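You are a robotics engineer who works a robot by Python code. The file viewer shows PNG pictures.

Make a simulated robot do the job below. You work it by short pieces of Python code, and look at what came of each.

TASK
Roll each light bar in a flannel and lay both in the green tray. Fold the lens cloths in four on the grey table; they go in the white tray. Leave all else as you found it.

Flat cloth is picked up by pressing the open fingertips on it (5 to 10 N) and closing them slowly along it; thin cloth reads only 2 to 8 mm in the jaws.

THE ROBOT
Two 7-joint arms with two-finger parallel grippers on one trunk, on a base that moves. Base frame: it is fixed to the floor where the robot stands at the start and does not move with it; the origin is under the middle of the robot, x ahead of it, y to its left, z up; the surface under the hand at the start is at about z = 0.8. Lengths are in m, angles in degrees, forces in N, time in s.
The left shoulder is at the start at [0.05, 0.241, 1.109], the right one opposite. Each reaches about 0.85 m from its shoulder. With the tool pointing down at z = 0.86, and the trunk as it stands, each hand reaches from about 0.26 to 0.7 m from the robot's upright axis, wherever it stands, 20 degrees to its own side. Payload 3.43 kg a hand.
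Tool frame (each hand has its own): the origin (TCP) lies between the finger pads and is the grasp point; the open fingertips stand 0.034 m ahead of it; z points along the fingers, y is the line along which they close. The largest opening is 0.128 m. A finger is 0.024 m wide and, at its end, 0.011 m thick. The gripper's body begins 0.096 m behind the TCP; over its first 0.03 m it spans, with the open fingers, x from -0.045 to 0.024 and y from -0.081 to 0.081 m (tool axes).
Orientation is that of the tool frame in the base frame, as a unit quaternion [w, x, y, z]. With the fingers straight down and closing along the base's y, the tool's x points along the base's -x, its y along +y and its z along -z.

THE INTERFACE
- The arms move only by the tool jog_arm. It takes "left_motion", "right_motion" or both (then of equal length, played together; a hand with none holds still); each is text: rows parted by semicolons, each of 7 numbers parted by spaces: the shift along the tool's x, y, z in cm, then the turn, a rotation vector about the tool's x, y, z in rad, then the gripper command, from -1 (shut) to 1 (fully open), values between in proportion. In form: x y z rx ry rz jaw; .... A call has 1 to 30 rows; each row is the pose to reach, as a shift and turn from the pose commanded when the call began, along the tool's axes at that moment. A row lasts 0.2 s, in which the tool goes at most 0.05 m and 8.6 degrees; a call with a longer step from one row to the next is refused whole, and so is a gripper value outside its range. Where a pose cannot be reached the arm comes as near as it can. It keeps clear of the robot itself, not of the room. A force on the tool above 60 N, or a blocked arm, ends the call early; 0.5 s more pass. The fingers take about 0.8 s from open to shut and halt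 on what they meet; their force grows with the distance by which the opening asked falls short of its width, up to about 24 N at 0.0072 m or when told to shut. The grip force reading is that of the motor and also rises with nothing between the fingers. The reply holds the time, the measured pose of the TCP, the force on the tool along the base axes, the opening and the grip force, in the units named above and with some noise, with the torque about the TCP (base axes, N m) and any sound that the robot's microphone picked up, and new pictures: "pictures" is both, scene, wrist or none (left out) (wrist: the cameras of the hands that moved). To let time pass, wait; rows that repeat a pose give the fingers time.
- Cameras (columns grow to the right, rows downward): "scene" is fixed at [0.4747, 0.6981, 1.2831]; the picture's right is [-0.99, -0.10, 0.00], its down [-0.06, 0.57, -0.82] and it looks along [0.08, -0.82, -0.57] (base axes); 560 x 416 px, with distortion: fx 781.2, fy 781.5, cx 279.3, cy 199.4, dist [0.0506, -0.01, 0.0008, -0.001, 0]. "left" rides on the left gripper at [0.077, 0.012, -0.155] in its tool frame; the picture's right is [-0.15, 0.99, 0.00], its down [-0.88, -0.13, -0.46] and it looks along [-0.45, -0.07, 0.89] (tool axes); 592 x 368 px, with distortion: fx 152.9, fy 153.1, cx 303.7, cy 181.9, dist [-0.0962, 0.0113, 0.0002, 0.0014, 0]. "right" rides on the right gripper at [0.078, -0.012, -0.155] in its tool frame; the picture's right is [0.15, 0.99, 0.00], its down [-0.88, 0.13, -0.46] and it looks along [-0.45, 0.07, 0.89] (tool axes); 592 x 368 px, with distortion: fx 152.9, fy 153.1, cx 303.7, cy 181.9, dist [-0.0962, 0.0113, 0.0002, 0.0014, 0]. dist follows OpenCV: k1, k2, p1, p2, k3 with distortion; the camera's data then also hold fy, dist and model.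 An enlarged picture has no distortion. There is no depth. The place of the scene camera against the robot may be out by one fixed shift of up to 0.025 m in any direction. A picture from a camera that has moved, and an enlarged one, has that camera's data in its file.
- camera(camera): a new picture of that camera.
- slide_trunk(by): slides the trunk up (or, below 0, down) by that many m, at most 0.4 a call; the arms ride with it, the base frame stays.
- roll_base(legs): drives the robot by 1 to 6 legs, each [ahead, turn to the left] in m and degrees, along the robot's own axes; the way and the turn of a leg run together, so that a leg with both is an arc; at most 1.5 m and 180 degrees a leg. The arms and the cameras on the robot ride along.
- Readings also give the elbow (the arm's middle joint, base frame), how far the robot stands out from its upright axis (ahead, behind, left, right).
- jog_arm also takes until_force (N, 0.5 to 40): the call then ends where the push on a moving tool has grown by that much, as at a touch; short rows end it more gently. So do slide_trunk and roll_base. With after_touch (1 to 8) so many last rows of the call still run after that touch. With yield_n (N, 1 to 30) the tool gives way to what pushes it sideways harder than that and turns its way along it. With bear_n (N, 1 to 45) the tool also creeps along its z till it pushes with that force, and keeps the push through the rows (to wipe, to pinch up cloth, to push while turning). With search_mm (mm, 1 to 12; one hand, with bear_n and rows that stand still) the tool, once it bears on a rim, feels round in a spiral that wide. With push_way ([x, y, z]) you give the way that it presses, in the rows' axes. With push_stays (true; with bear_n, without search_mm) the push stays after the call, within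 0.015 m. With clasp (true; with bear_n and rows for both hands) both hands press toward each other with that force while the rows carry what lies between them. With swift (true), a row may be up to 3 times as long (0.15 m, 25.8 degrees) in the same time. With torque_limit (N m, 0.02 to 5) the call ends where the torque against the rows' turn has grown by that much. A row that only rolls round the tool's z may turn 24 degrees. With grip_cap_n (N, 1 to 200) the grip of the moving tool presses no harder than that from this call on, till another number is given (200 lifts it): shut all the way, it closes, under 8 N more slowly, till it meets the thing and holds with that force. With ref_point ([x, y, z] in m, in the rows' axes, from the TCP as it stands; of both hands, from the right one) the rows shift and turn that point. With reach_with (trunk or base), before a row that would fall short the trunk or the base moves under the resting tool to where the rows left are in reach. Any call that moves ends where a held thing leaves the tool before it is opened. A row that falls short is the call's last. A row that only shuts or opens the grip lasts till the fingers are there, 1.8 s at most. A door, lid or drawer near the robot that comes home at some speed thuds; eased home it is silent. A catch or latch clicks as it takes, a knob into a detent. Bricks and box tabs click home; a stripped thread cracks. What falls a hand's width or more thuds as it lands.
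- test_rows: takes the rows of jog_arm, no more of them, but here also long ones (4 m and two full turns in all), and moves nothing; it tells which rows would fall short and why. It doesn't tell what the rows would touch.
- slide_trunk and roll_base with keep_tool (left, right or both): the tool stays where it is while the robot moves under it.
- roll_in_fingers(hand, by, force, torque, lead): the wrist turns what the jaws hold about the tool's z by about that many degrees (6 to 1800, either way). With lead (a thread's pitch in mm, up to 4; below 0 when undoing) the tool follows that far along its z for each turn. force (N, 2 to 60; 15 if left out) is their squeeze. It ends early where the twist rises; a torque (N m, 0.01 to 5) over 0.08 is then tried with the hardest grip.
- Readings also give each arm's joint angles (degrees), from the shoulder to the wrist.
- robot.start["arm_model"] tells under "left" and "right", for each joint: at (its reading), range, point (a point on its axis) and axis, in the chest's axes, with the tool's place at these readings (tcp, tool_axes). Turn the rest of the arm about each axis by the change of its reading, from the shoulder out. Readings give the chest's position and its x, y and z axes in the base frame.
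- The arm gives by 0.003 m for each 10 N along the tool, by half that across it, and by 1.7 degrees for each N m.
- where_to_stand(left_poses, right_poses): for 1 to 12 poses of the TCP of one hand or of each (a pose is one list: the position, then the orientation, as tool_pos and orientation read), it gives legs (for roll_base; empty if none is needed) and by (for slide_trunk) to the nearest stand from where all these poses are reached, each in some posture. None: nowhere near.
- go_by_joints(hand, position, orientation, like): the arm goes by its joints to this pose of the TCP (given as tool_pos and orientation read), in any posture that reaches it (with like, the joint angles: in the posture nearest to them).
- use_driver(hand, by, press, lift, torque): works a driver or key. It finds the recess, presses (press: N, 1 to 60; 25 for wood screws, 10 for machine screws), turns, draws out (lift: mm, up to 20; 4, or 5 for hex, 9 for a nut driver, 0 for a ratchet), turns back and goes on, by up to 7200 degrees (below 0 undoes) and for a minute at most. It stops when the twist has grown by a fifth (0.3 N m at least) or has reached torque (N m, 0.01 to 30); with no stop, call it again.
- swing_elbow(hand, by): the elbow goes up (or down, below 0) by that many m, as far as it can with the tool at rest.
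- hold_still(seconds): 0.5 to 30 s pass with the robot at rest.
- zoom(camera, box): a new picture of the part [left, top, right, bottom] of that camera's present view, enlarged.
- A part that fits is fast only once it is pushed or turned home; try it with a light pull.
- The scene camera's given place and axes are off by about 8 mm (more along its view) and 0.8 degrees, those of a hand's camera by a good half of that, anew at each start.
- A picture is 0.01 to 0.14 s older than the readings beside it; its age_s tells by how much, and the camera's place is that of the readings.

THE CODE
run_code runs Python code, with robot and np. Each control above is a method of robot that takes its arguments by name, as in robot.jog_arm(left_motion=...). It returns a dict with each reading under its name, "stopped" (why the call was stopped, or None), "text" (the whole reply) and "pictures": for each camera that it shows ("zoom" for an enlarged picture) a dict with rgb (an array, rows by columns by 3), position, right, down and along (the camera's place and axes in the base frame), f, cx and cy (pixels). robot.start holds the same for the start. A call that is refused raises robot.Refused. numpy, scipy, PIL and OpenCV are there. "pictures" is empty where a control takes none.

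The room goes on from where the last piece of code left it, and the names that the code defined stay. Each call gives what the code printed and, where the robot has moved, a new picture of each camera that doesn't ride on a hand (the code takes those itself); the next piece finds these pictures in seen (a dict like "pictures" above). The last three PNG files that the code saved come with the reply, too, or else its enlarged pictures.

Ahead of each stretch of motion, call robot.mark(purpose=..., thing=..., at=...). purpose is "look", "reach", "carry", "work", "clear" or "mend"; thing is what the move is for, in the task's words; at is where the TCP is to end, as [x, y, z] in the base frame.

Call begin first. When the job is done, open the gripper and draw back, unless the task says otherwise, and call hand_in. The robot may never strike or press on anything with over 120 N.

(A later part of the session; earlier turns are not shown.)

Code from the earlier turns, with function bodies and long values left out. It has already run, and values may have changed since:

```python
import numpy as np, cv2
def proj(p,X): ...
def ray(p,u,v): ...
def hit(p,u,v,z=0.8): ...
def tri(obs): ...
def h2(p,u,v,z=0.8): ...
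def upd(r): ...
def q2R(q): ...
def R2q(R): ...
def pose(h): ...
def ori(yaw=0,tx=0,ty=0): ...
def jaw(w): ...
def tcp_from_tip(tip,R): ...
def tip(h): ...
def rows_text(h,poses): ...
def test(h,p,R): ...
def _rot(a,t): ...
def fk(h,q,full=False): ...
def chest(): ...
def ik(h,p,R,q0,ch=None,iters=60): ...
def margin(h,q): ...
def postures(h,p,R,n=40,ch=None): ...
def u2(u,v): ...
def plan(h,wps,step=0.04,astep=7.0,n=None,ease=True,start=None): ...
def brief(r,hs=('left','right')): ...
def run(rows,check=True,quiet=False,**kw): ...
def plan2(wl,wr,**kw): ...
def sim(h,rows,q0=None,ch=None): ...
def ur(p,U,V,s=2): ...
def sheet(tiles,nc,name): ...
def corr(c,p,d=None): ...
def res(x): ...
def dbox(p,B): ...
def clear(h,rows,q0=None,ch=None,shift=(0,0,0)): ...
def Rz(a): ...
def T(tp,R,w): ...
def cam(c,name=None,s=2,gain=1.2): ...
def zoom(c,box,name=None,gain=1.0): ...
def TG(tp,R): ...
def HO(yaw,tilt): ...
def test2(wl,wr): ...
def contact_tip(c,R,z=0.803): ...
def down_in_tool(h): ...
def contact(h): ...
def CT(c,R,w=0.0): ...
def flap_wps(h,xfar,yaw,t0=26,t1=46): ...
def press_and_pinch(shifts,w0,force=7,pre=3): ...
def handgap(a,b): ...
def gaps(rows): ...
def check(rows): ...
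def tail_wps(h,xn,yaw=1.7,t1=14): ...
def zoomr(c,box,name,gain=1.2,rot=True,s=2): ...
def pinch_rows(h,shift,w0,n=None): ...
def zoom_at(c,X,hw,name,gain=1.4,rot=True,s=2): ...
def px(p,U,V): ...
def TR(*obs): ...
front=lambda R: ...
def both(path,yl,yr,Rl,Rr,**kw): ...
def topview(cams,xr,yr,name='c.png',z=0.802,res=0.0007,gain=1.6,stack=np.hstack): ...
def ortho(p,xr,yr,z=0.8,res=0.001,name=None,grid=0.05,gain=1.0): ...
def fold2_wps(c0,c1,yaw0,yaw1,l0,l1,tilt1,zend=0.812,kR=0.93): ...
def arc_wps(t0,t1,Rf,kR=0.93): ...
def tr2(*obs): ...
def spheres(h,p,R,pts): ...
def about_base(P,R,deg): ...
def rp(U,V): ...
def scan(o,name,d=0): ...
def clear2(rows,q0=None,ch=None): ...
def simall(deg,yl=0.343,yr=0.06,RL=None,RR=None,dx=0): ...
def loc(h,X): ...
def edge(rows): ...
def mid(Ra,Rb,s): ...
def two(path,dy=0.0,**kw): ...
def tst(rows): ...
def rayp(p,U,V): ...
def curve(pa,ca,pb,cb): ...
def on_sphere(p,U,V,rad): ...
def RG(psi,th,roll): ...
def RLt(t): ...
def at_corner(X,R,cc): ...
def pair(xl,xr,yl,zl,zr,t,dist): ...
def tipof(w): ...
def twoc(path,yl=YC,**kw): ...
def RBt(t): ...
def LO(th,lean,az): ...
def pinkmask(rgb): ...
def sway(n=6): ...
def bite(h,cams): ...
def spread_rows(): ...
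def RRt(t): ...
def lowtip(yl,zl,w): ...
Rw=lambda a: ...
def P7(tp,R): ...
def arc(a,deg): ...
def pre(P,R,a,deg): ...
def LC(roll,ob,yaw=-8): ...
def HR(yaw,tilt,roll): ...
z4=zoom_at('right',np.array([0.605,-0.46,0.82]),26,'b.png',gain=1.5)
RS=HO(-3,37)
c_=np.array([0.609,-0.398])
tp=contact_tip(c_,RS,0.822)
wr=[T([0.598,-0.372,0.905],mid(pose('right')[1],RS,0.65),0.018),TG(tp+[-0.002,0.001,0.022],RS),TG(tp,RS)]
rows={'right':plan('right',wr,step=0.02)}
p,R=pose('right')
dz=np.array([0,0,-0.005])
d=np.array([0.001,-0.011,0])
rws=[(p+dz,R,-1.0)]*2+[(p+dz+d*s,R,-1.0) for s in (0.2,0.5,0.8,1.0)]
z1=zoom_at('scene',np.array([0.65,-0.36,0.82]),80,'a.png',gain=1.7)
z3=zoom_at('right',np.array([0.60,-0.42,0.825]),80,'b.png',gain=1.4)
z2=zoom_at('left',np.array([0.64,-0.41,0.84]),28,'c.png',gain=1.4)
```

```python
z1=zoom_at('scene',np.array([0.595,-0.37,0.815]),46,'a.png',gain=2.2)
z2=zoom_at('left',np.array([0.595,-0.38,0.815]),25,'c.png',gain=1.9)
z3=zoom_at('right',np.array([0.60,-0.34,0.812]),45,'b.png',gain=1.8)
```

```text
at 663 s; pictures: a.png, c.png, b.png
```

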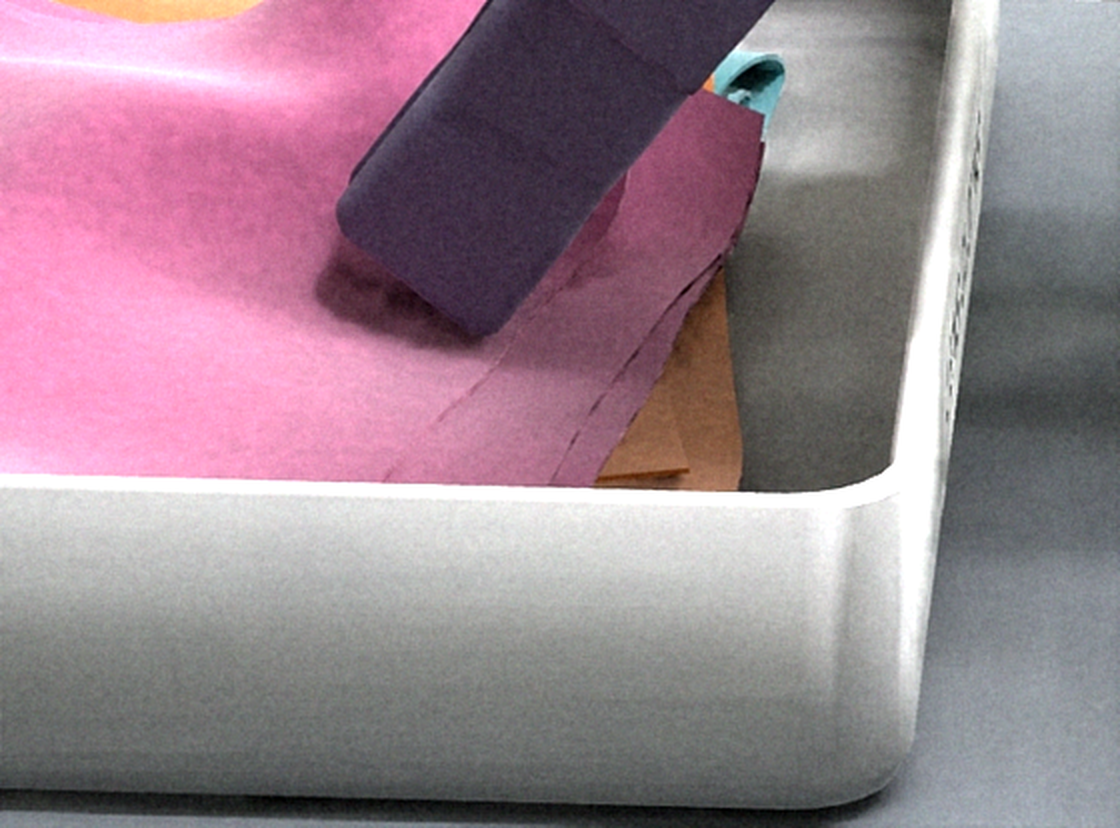

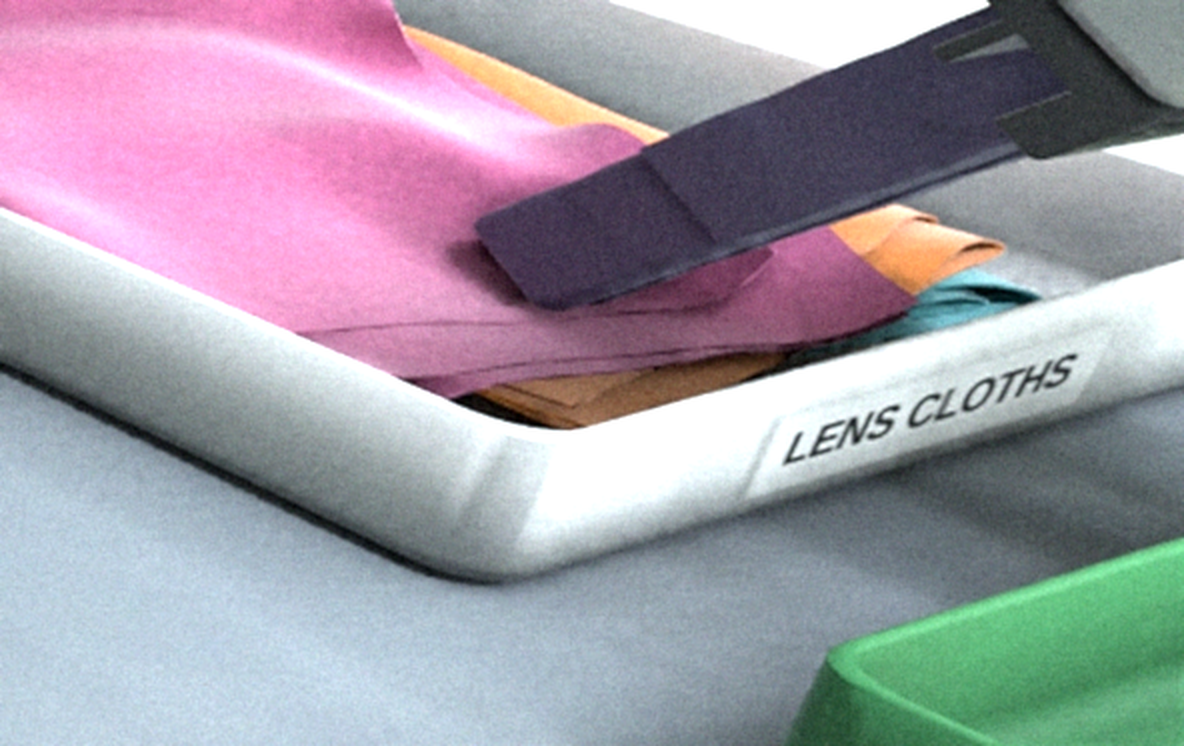

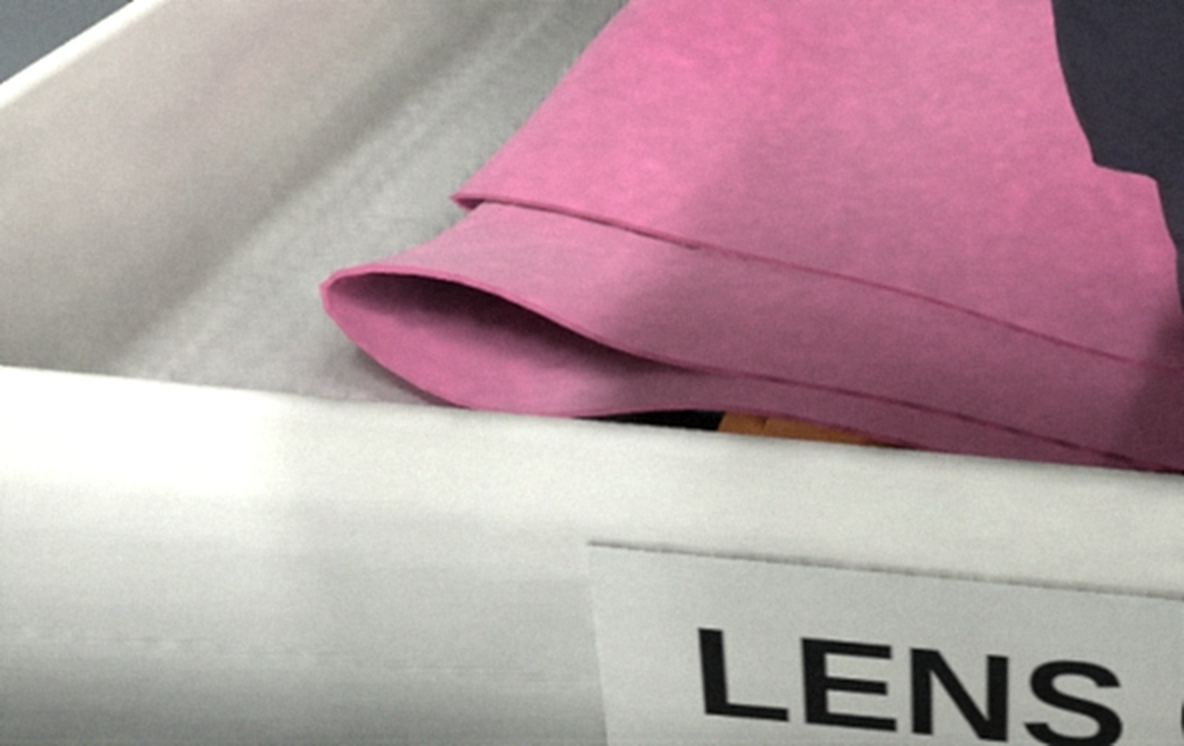

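```python
p,R=pose('right'); d=np.array([0.002,-0.013,0])
rws=[(p+d*s,R,-1.0) for s in (0.15,0.4,0.65,0.87,1.0)]
r=run({'right':rws},bear_n=2.5,push_way=down_in_tool('right'))
z1=zoom_at('scene',np.array([0.65,-0.36,0.82]),80,'a.png',gain=1.7)
z3=zoom_at('right',np.array([0.60,-0.42,0.825]),80,'b.png',gain=1.4)
z2=zoom_at('left',np.array([0.64,-0.41,0.84]),28,'c.png',gain=1.4)
```

```text
t 664.8 stopped: None
  right tcp [ 0.601  -0.4214  0.8466] tip [ 0.6214 -0.4223  0.8194] F [-0.9, 2.7, 1.6] w 0.0 g 19.1 q [100.2, 63.5, -117.4, 88.4, -108.4, 40.2, -140.2]
  > right joints allow a turn about the tool's z of: [320.0, -30.0]
at 666 s; pictures: scene, a.png, b.png, c.png
```

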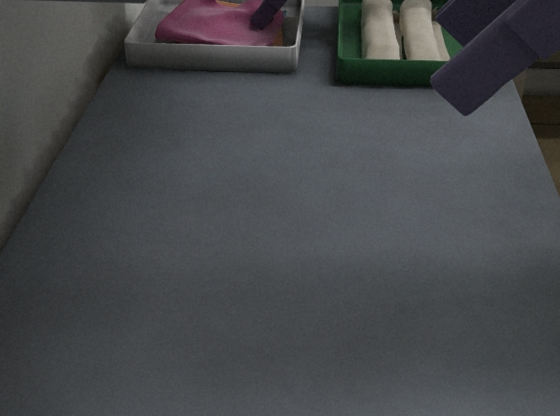

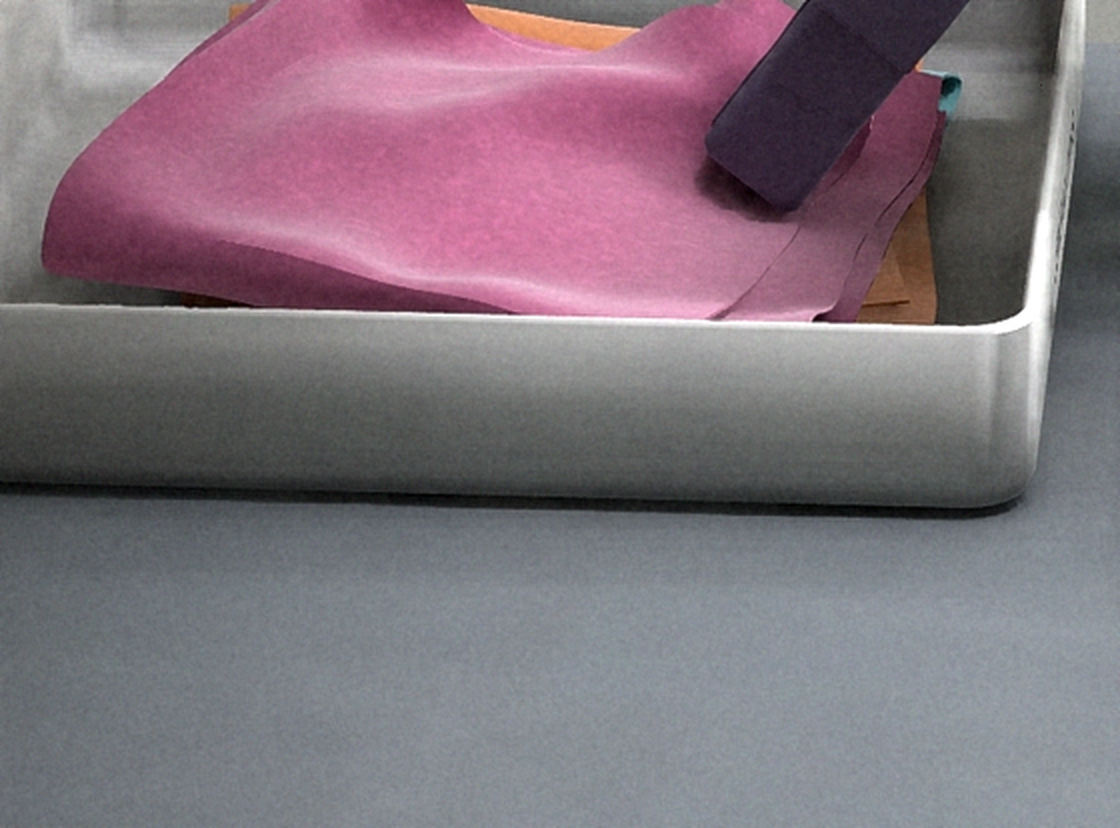

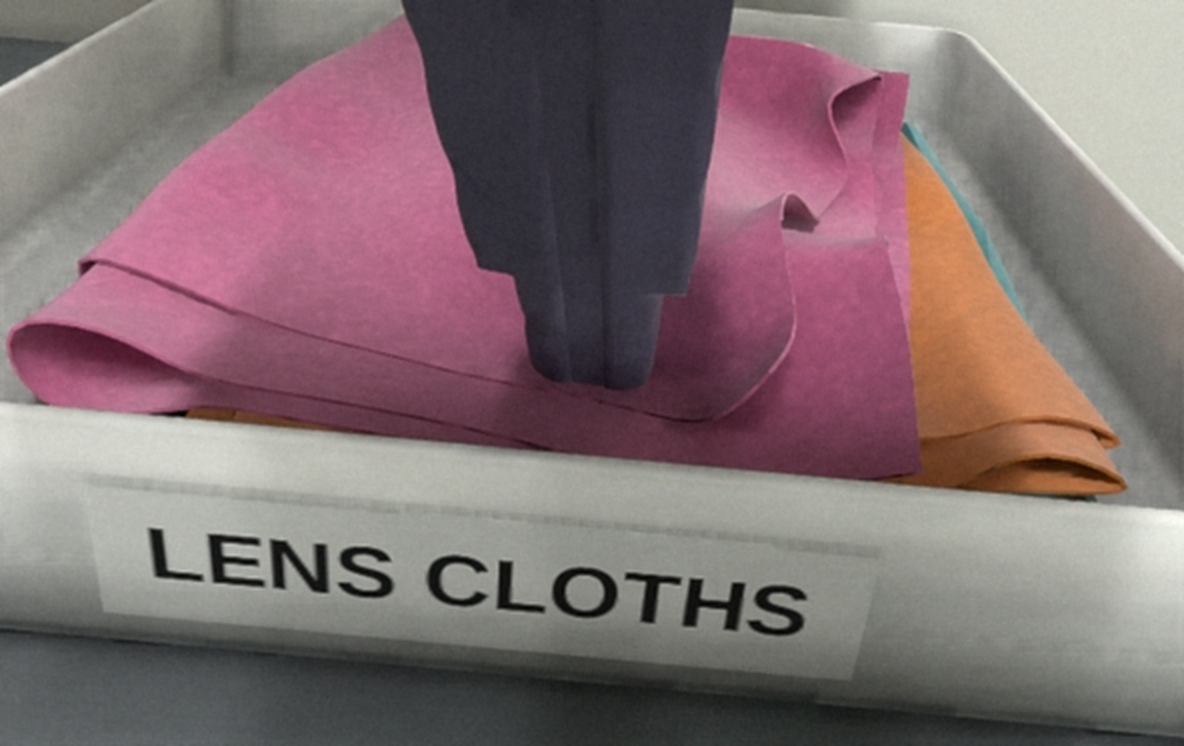

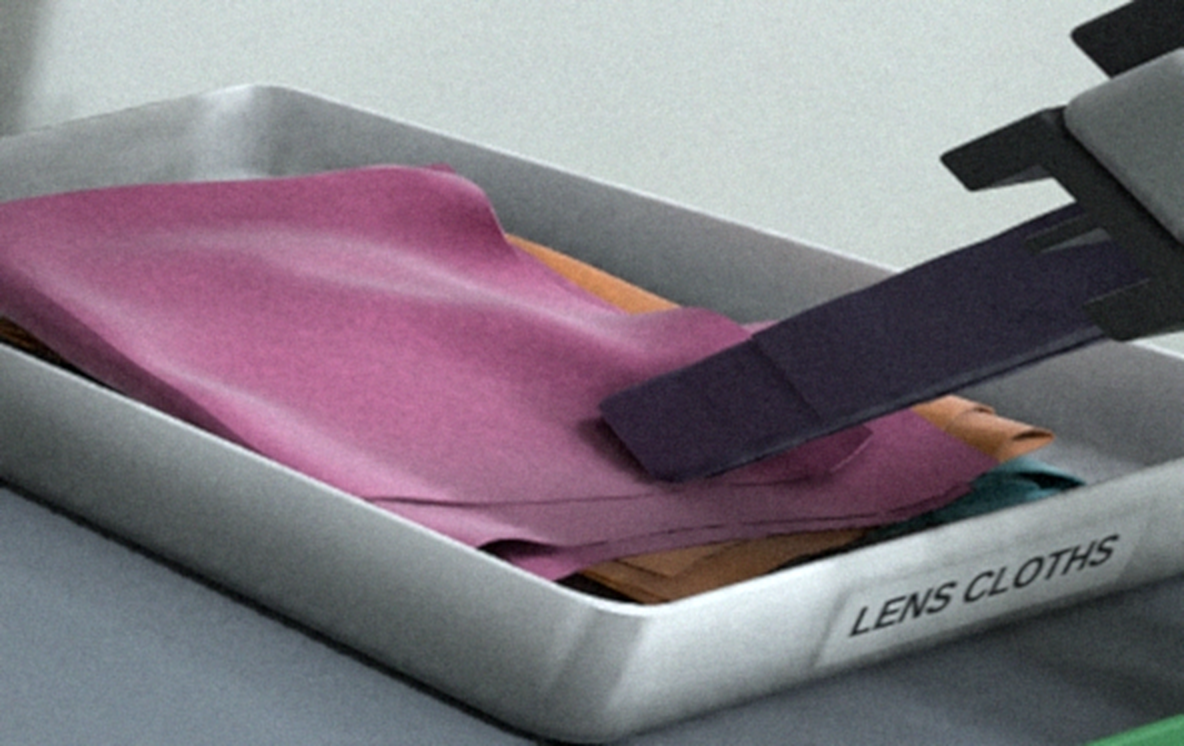

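```python
t0=tip('right')
wr=[TG(t0+[-0.001,0,0.02],RS),T([0.595,-0.418,0.895],RS,0.02),T([0.53,-0.41,0.965],HO(-2,42),0.06),T([0.46,-0.40,1.04],HO(0,42),0.08)]
rows={'right':plan('right',wr,step=0.03)}; check(rows)
robot.mark(purpose='clear',thing='pink lens cloth',at=np.round(wr[-1][0],3).tolist())
r=run(rows)
z1=zoom_at('scene',np.array([0.65,-0.36,0.82]),80,'a.png',gain=1.7)
z3=zoom_at('right',np.array([0.66,-0.41,0.825]),48,'b.png',gain=1.3)
z2=zoom_at('left',np.array([0.64,-0.41,0.84]),28,'c.png',gain=1.4)
```

```text
right rows 12 ik True shelf clearance 0.052 at row 3 min margin 20 q end [ 130.   91. -102.  124.  -98.   79. -145.] elbow [ 0.051 -0.551  1.116]
hand gap 0.588 at row 11
t 669.6 stopped: None
  right tcp [ 0.4377 -0.4001  1.0643] tip [ 0.4605 -0.4002  1.0391] F [1.0, 0.4, -2.1] w 0.0811 g 0.1 q [124.7, 90.6, -96.4, 124.5, -98.2, 78.7, -144.9]
  > right joints allow a turn about the tool's z of: [310.0, -20.0]
at 670 s; pictures: scene, a.png, b.png, c.png
```

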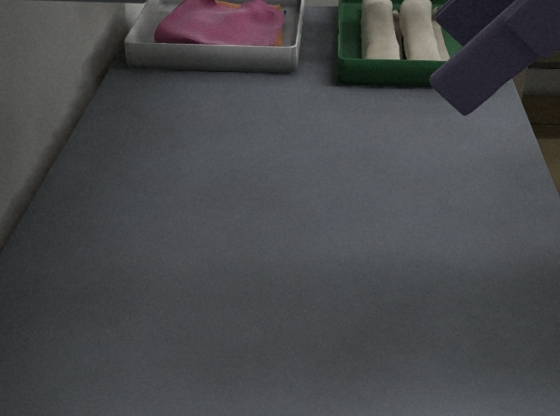

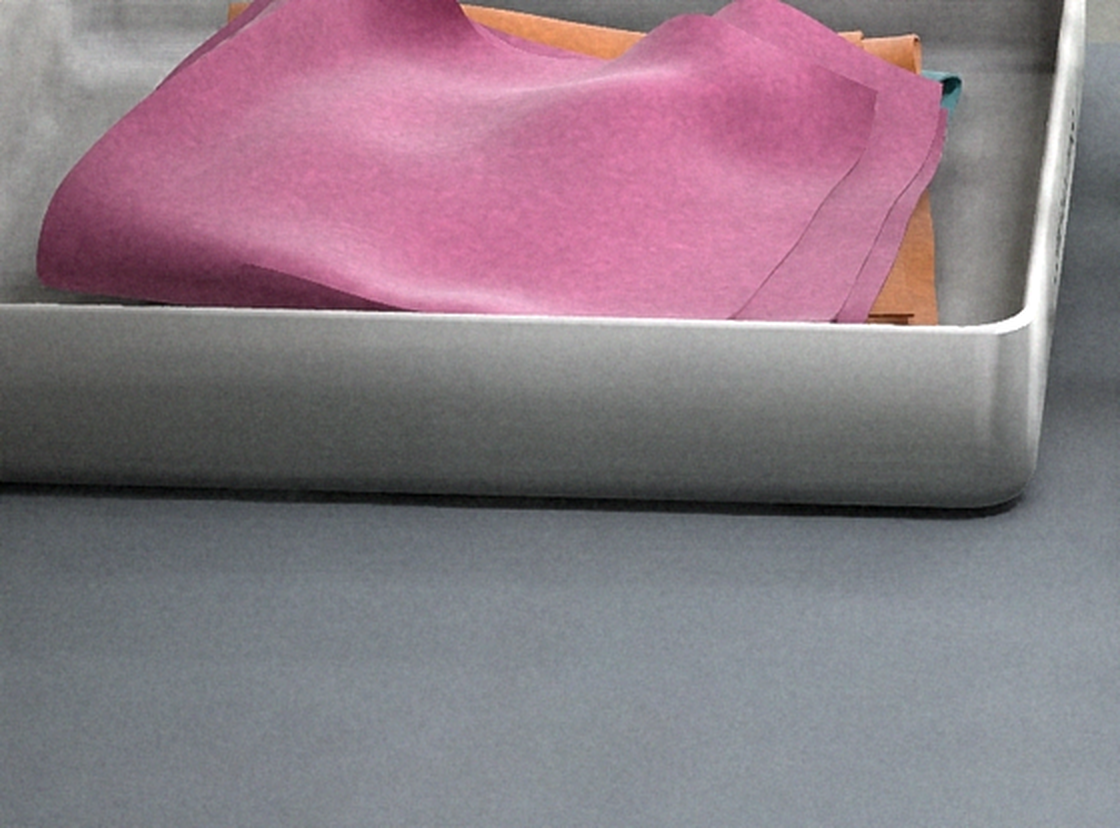

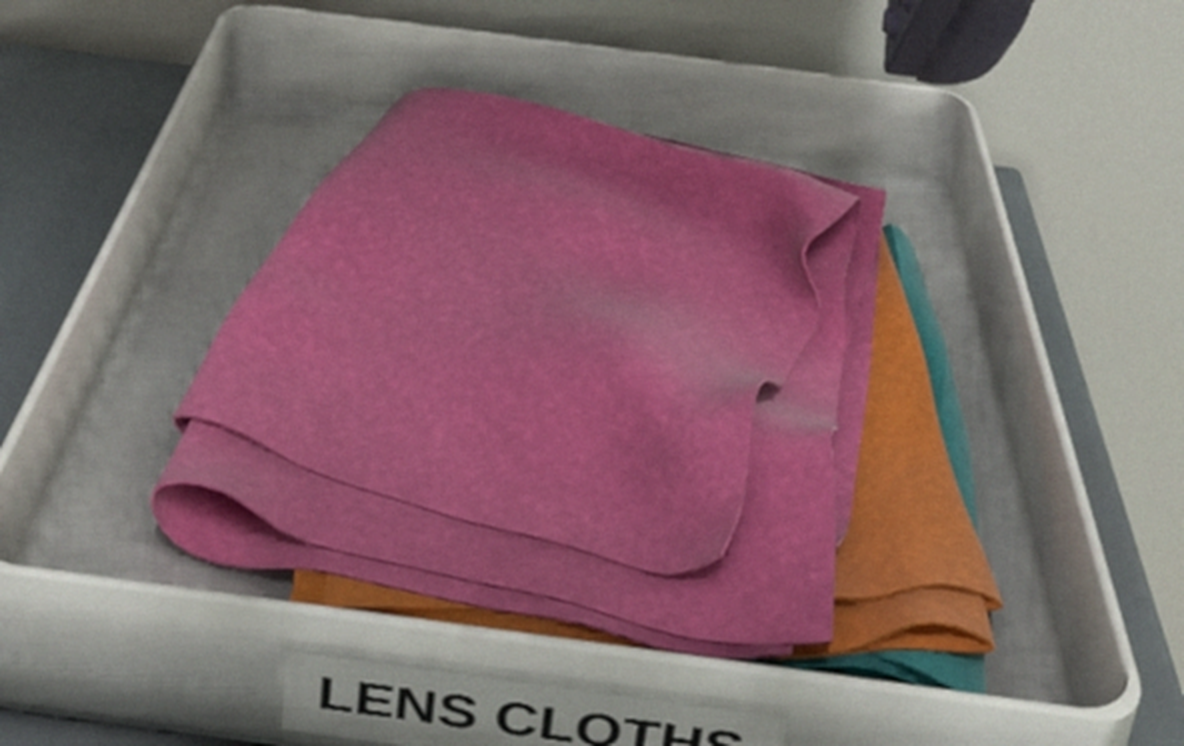

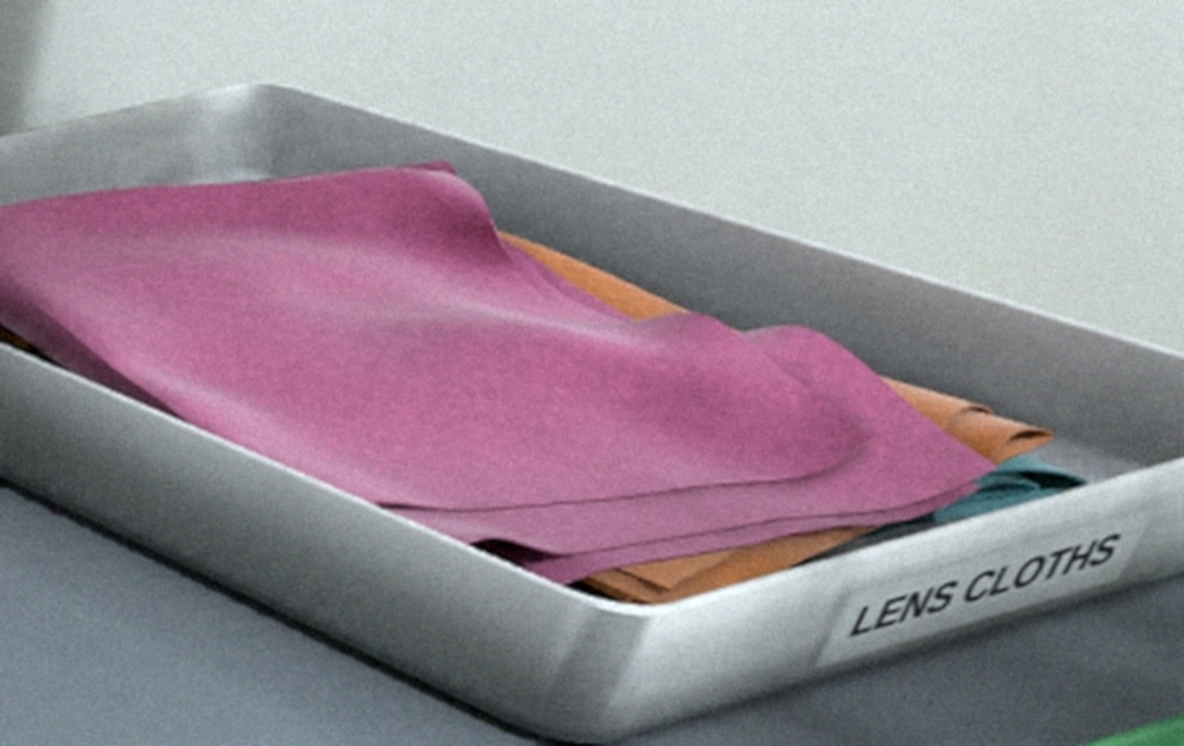

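```python
Cs=dict(L4=TR((z3,727,556),(z1,877,91))[0],L3=TR((z3,832,641),(z1,942,84),(z2,997,467))[0],L2=TR((z3,792,655),(z1,947,110),(z2,978,486))[0],L1=hit(z3,*px(z3,838,545),0.8193))
print({k:np.round(v,3) for k,v in Cs.items()})
import itertools
print({a+b:round(float(np.linalg.norm(Cs[a]-Cs[b])),3) for a,b in itertools.combinations(Cs,2)})
zoom_at('right',np.array([0.40,-0.41,0.83]),85,'a.png',gain=1.1)
cam('left','b.png'); cam('right','c.png')
brief(r)
```

```text
{'L4': array([ 0.595, -0.449,  0.827]), 'L3': array([ 0.583, -0.472,  0.821]), 'L2': array([ 0.58 , -0.464,  0.818]), 'L1': array([ 0.613, -0.475,  0.819])}
{'L4L3': 0.027, 'L4L2': 0.023, 'L4L1': 0.033, 'L3L2': 0.009, 'L3L1': 0.03, 'L2L1': 0.034}
t 669.6 stopped: None
  left tcp [0.3992 0.3221 1.1257] tip [0.4209 0.3201 1.0996] F [-1.1, -0.3, 2.0] w 0.0702 g 0.1 q [127.9, 79.5, -84.9, 126.9, 94.1, -90.2, 43.4]
  right tcp [ 0.4377 -0.4001  1.0643] tip [ 0.4605 -0.4002  1.0391] F [1.0, 0.4, -2.1] w 0.0811 g 0.1 q [124.7, 90.6, -96.4, 124.5, -98.2, 78.7, -144.9]
  > right joints allow a turn about the tool's z of: [310.0, -20.0]
at 670 s; pictures: a.png, b.png, c.png
```

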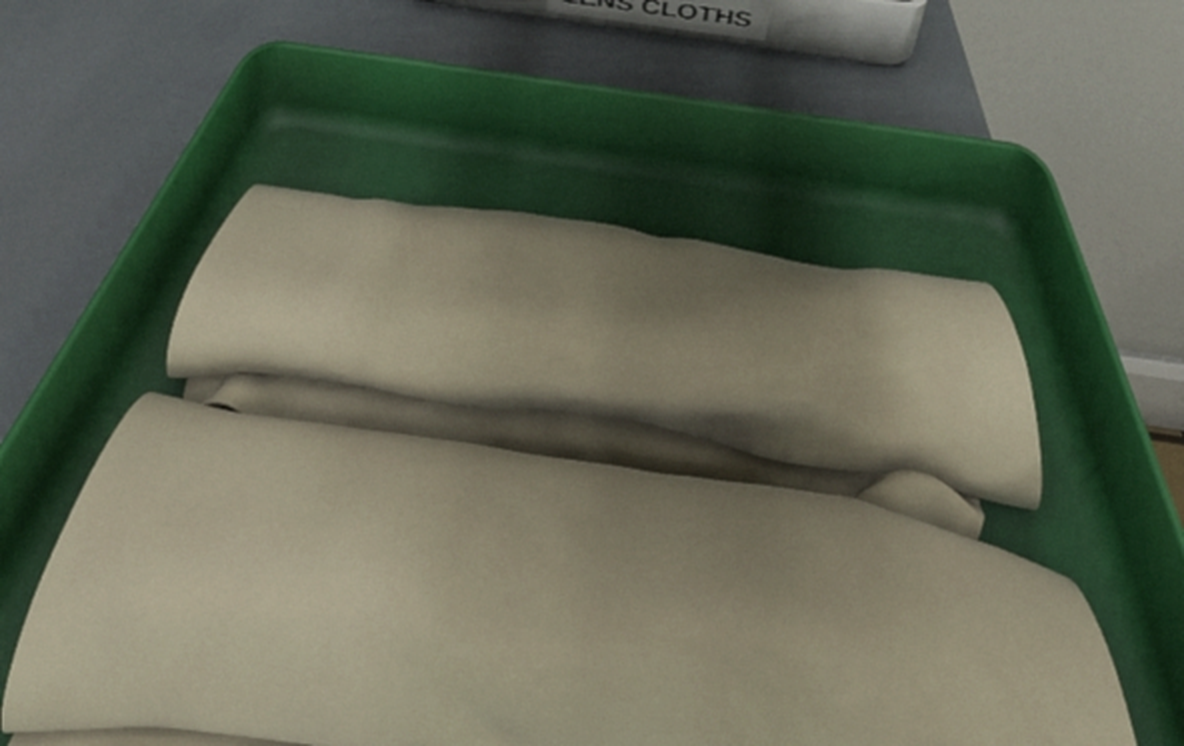

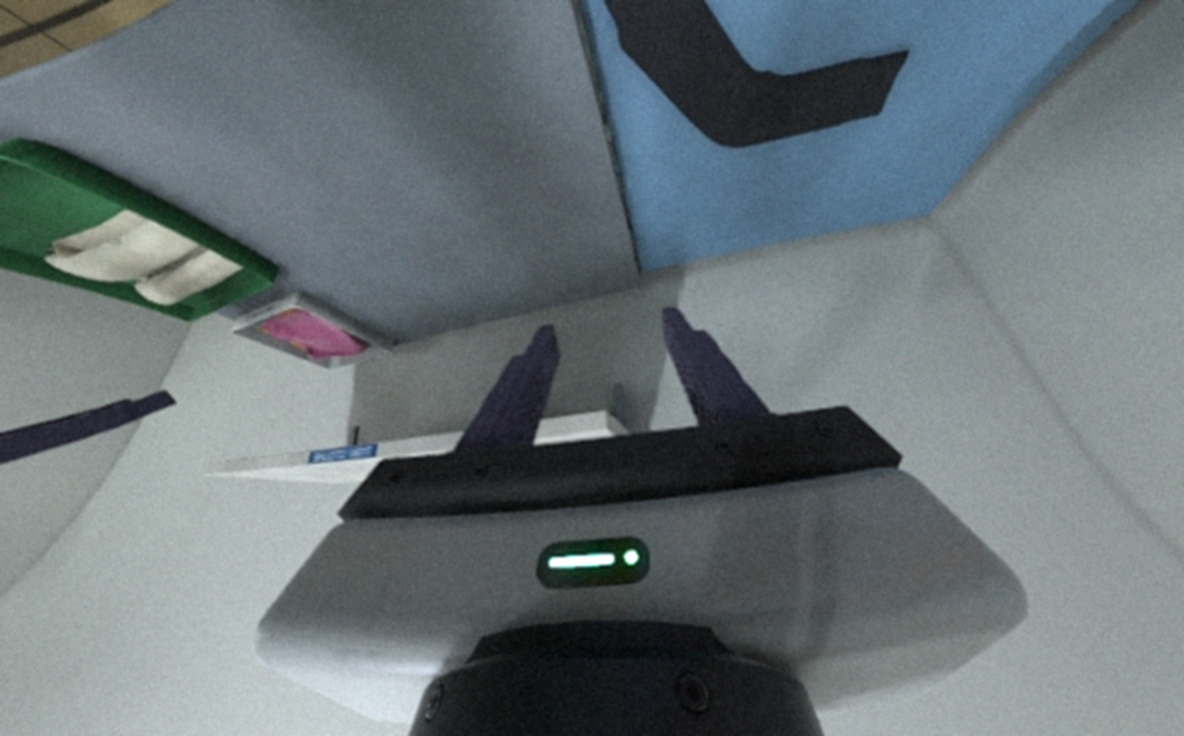

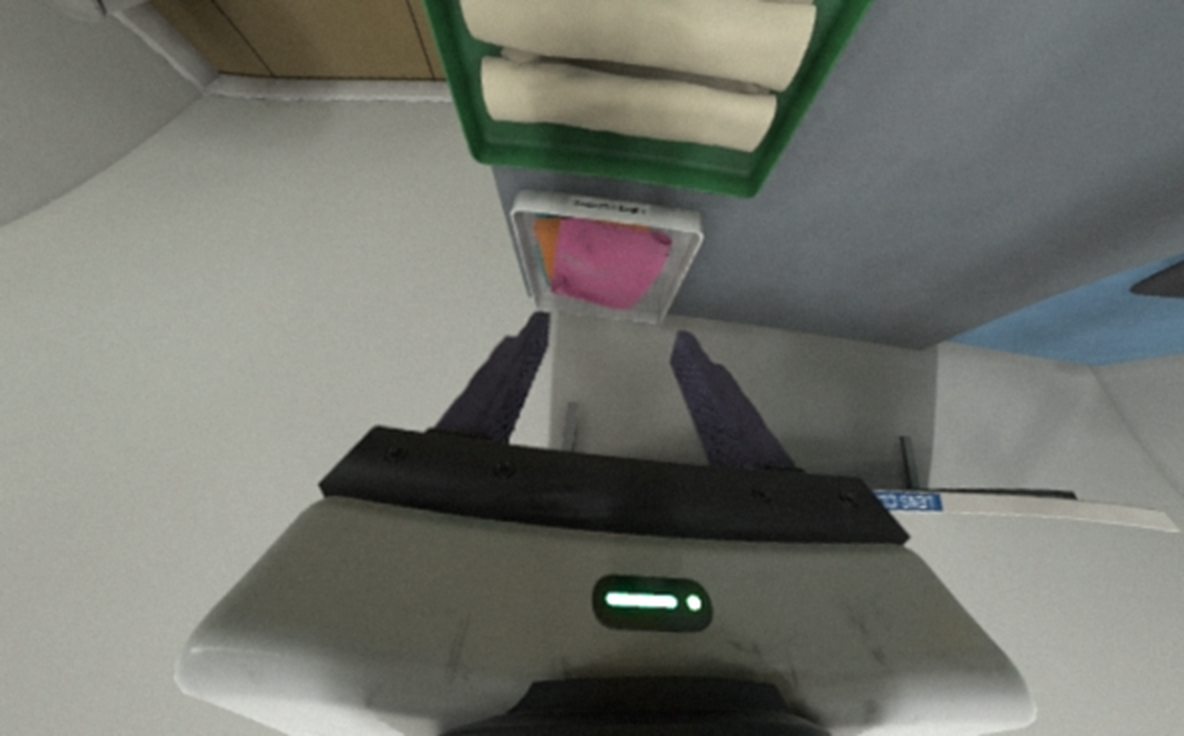

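Request:
hand_in()

```text
Handed in.
```

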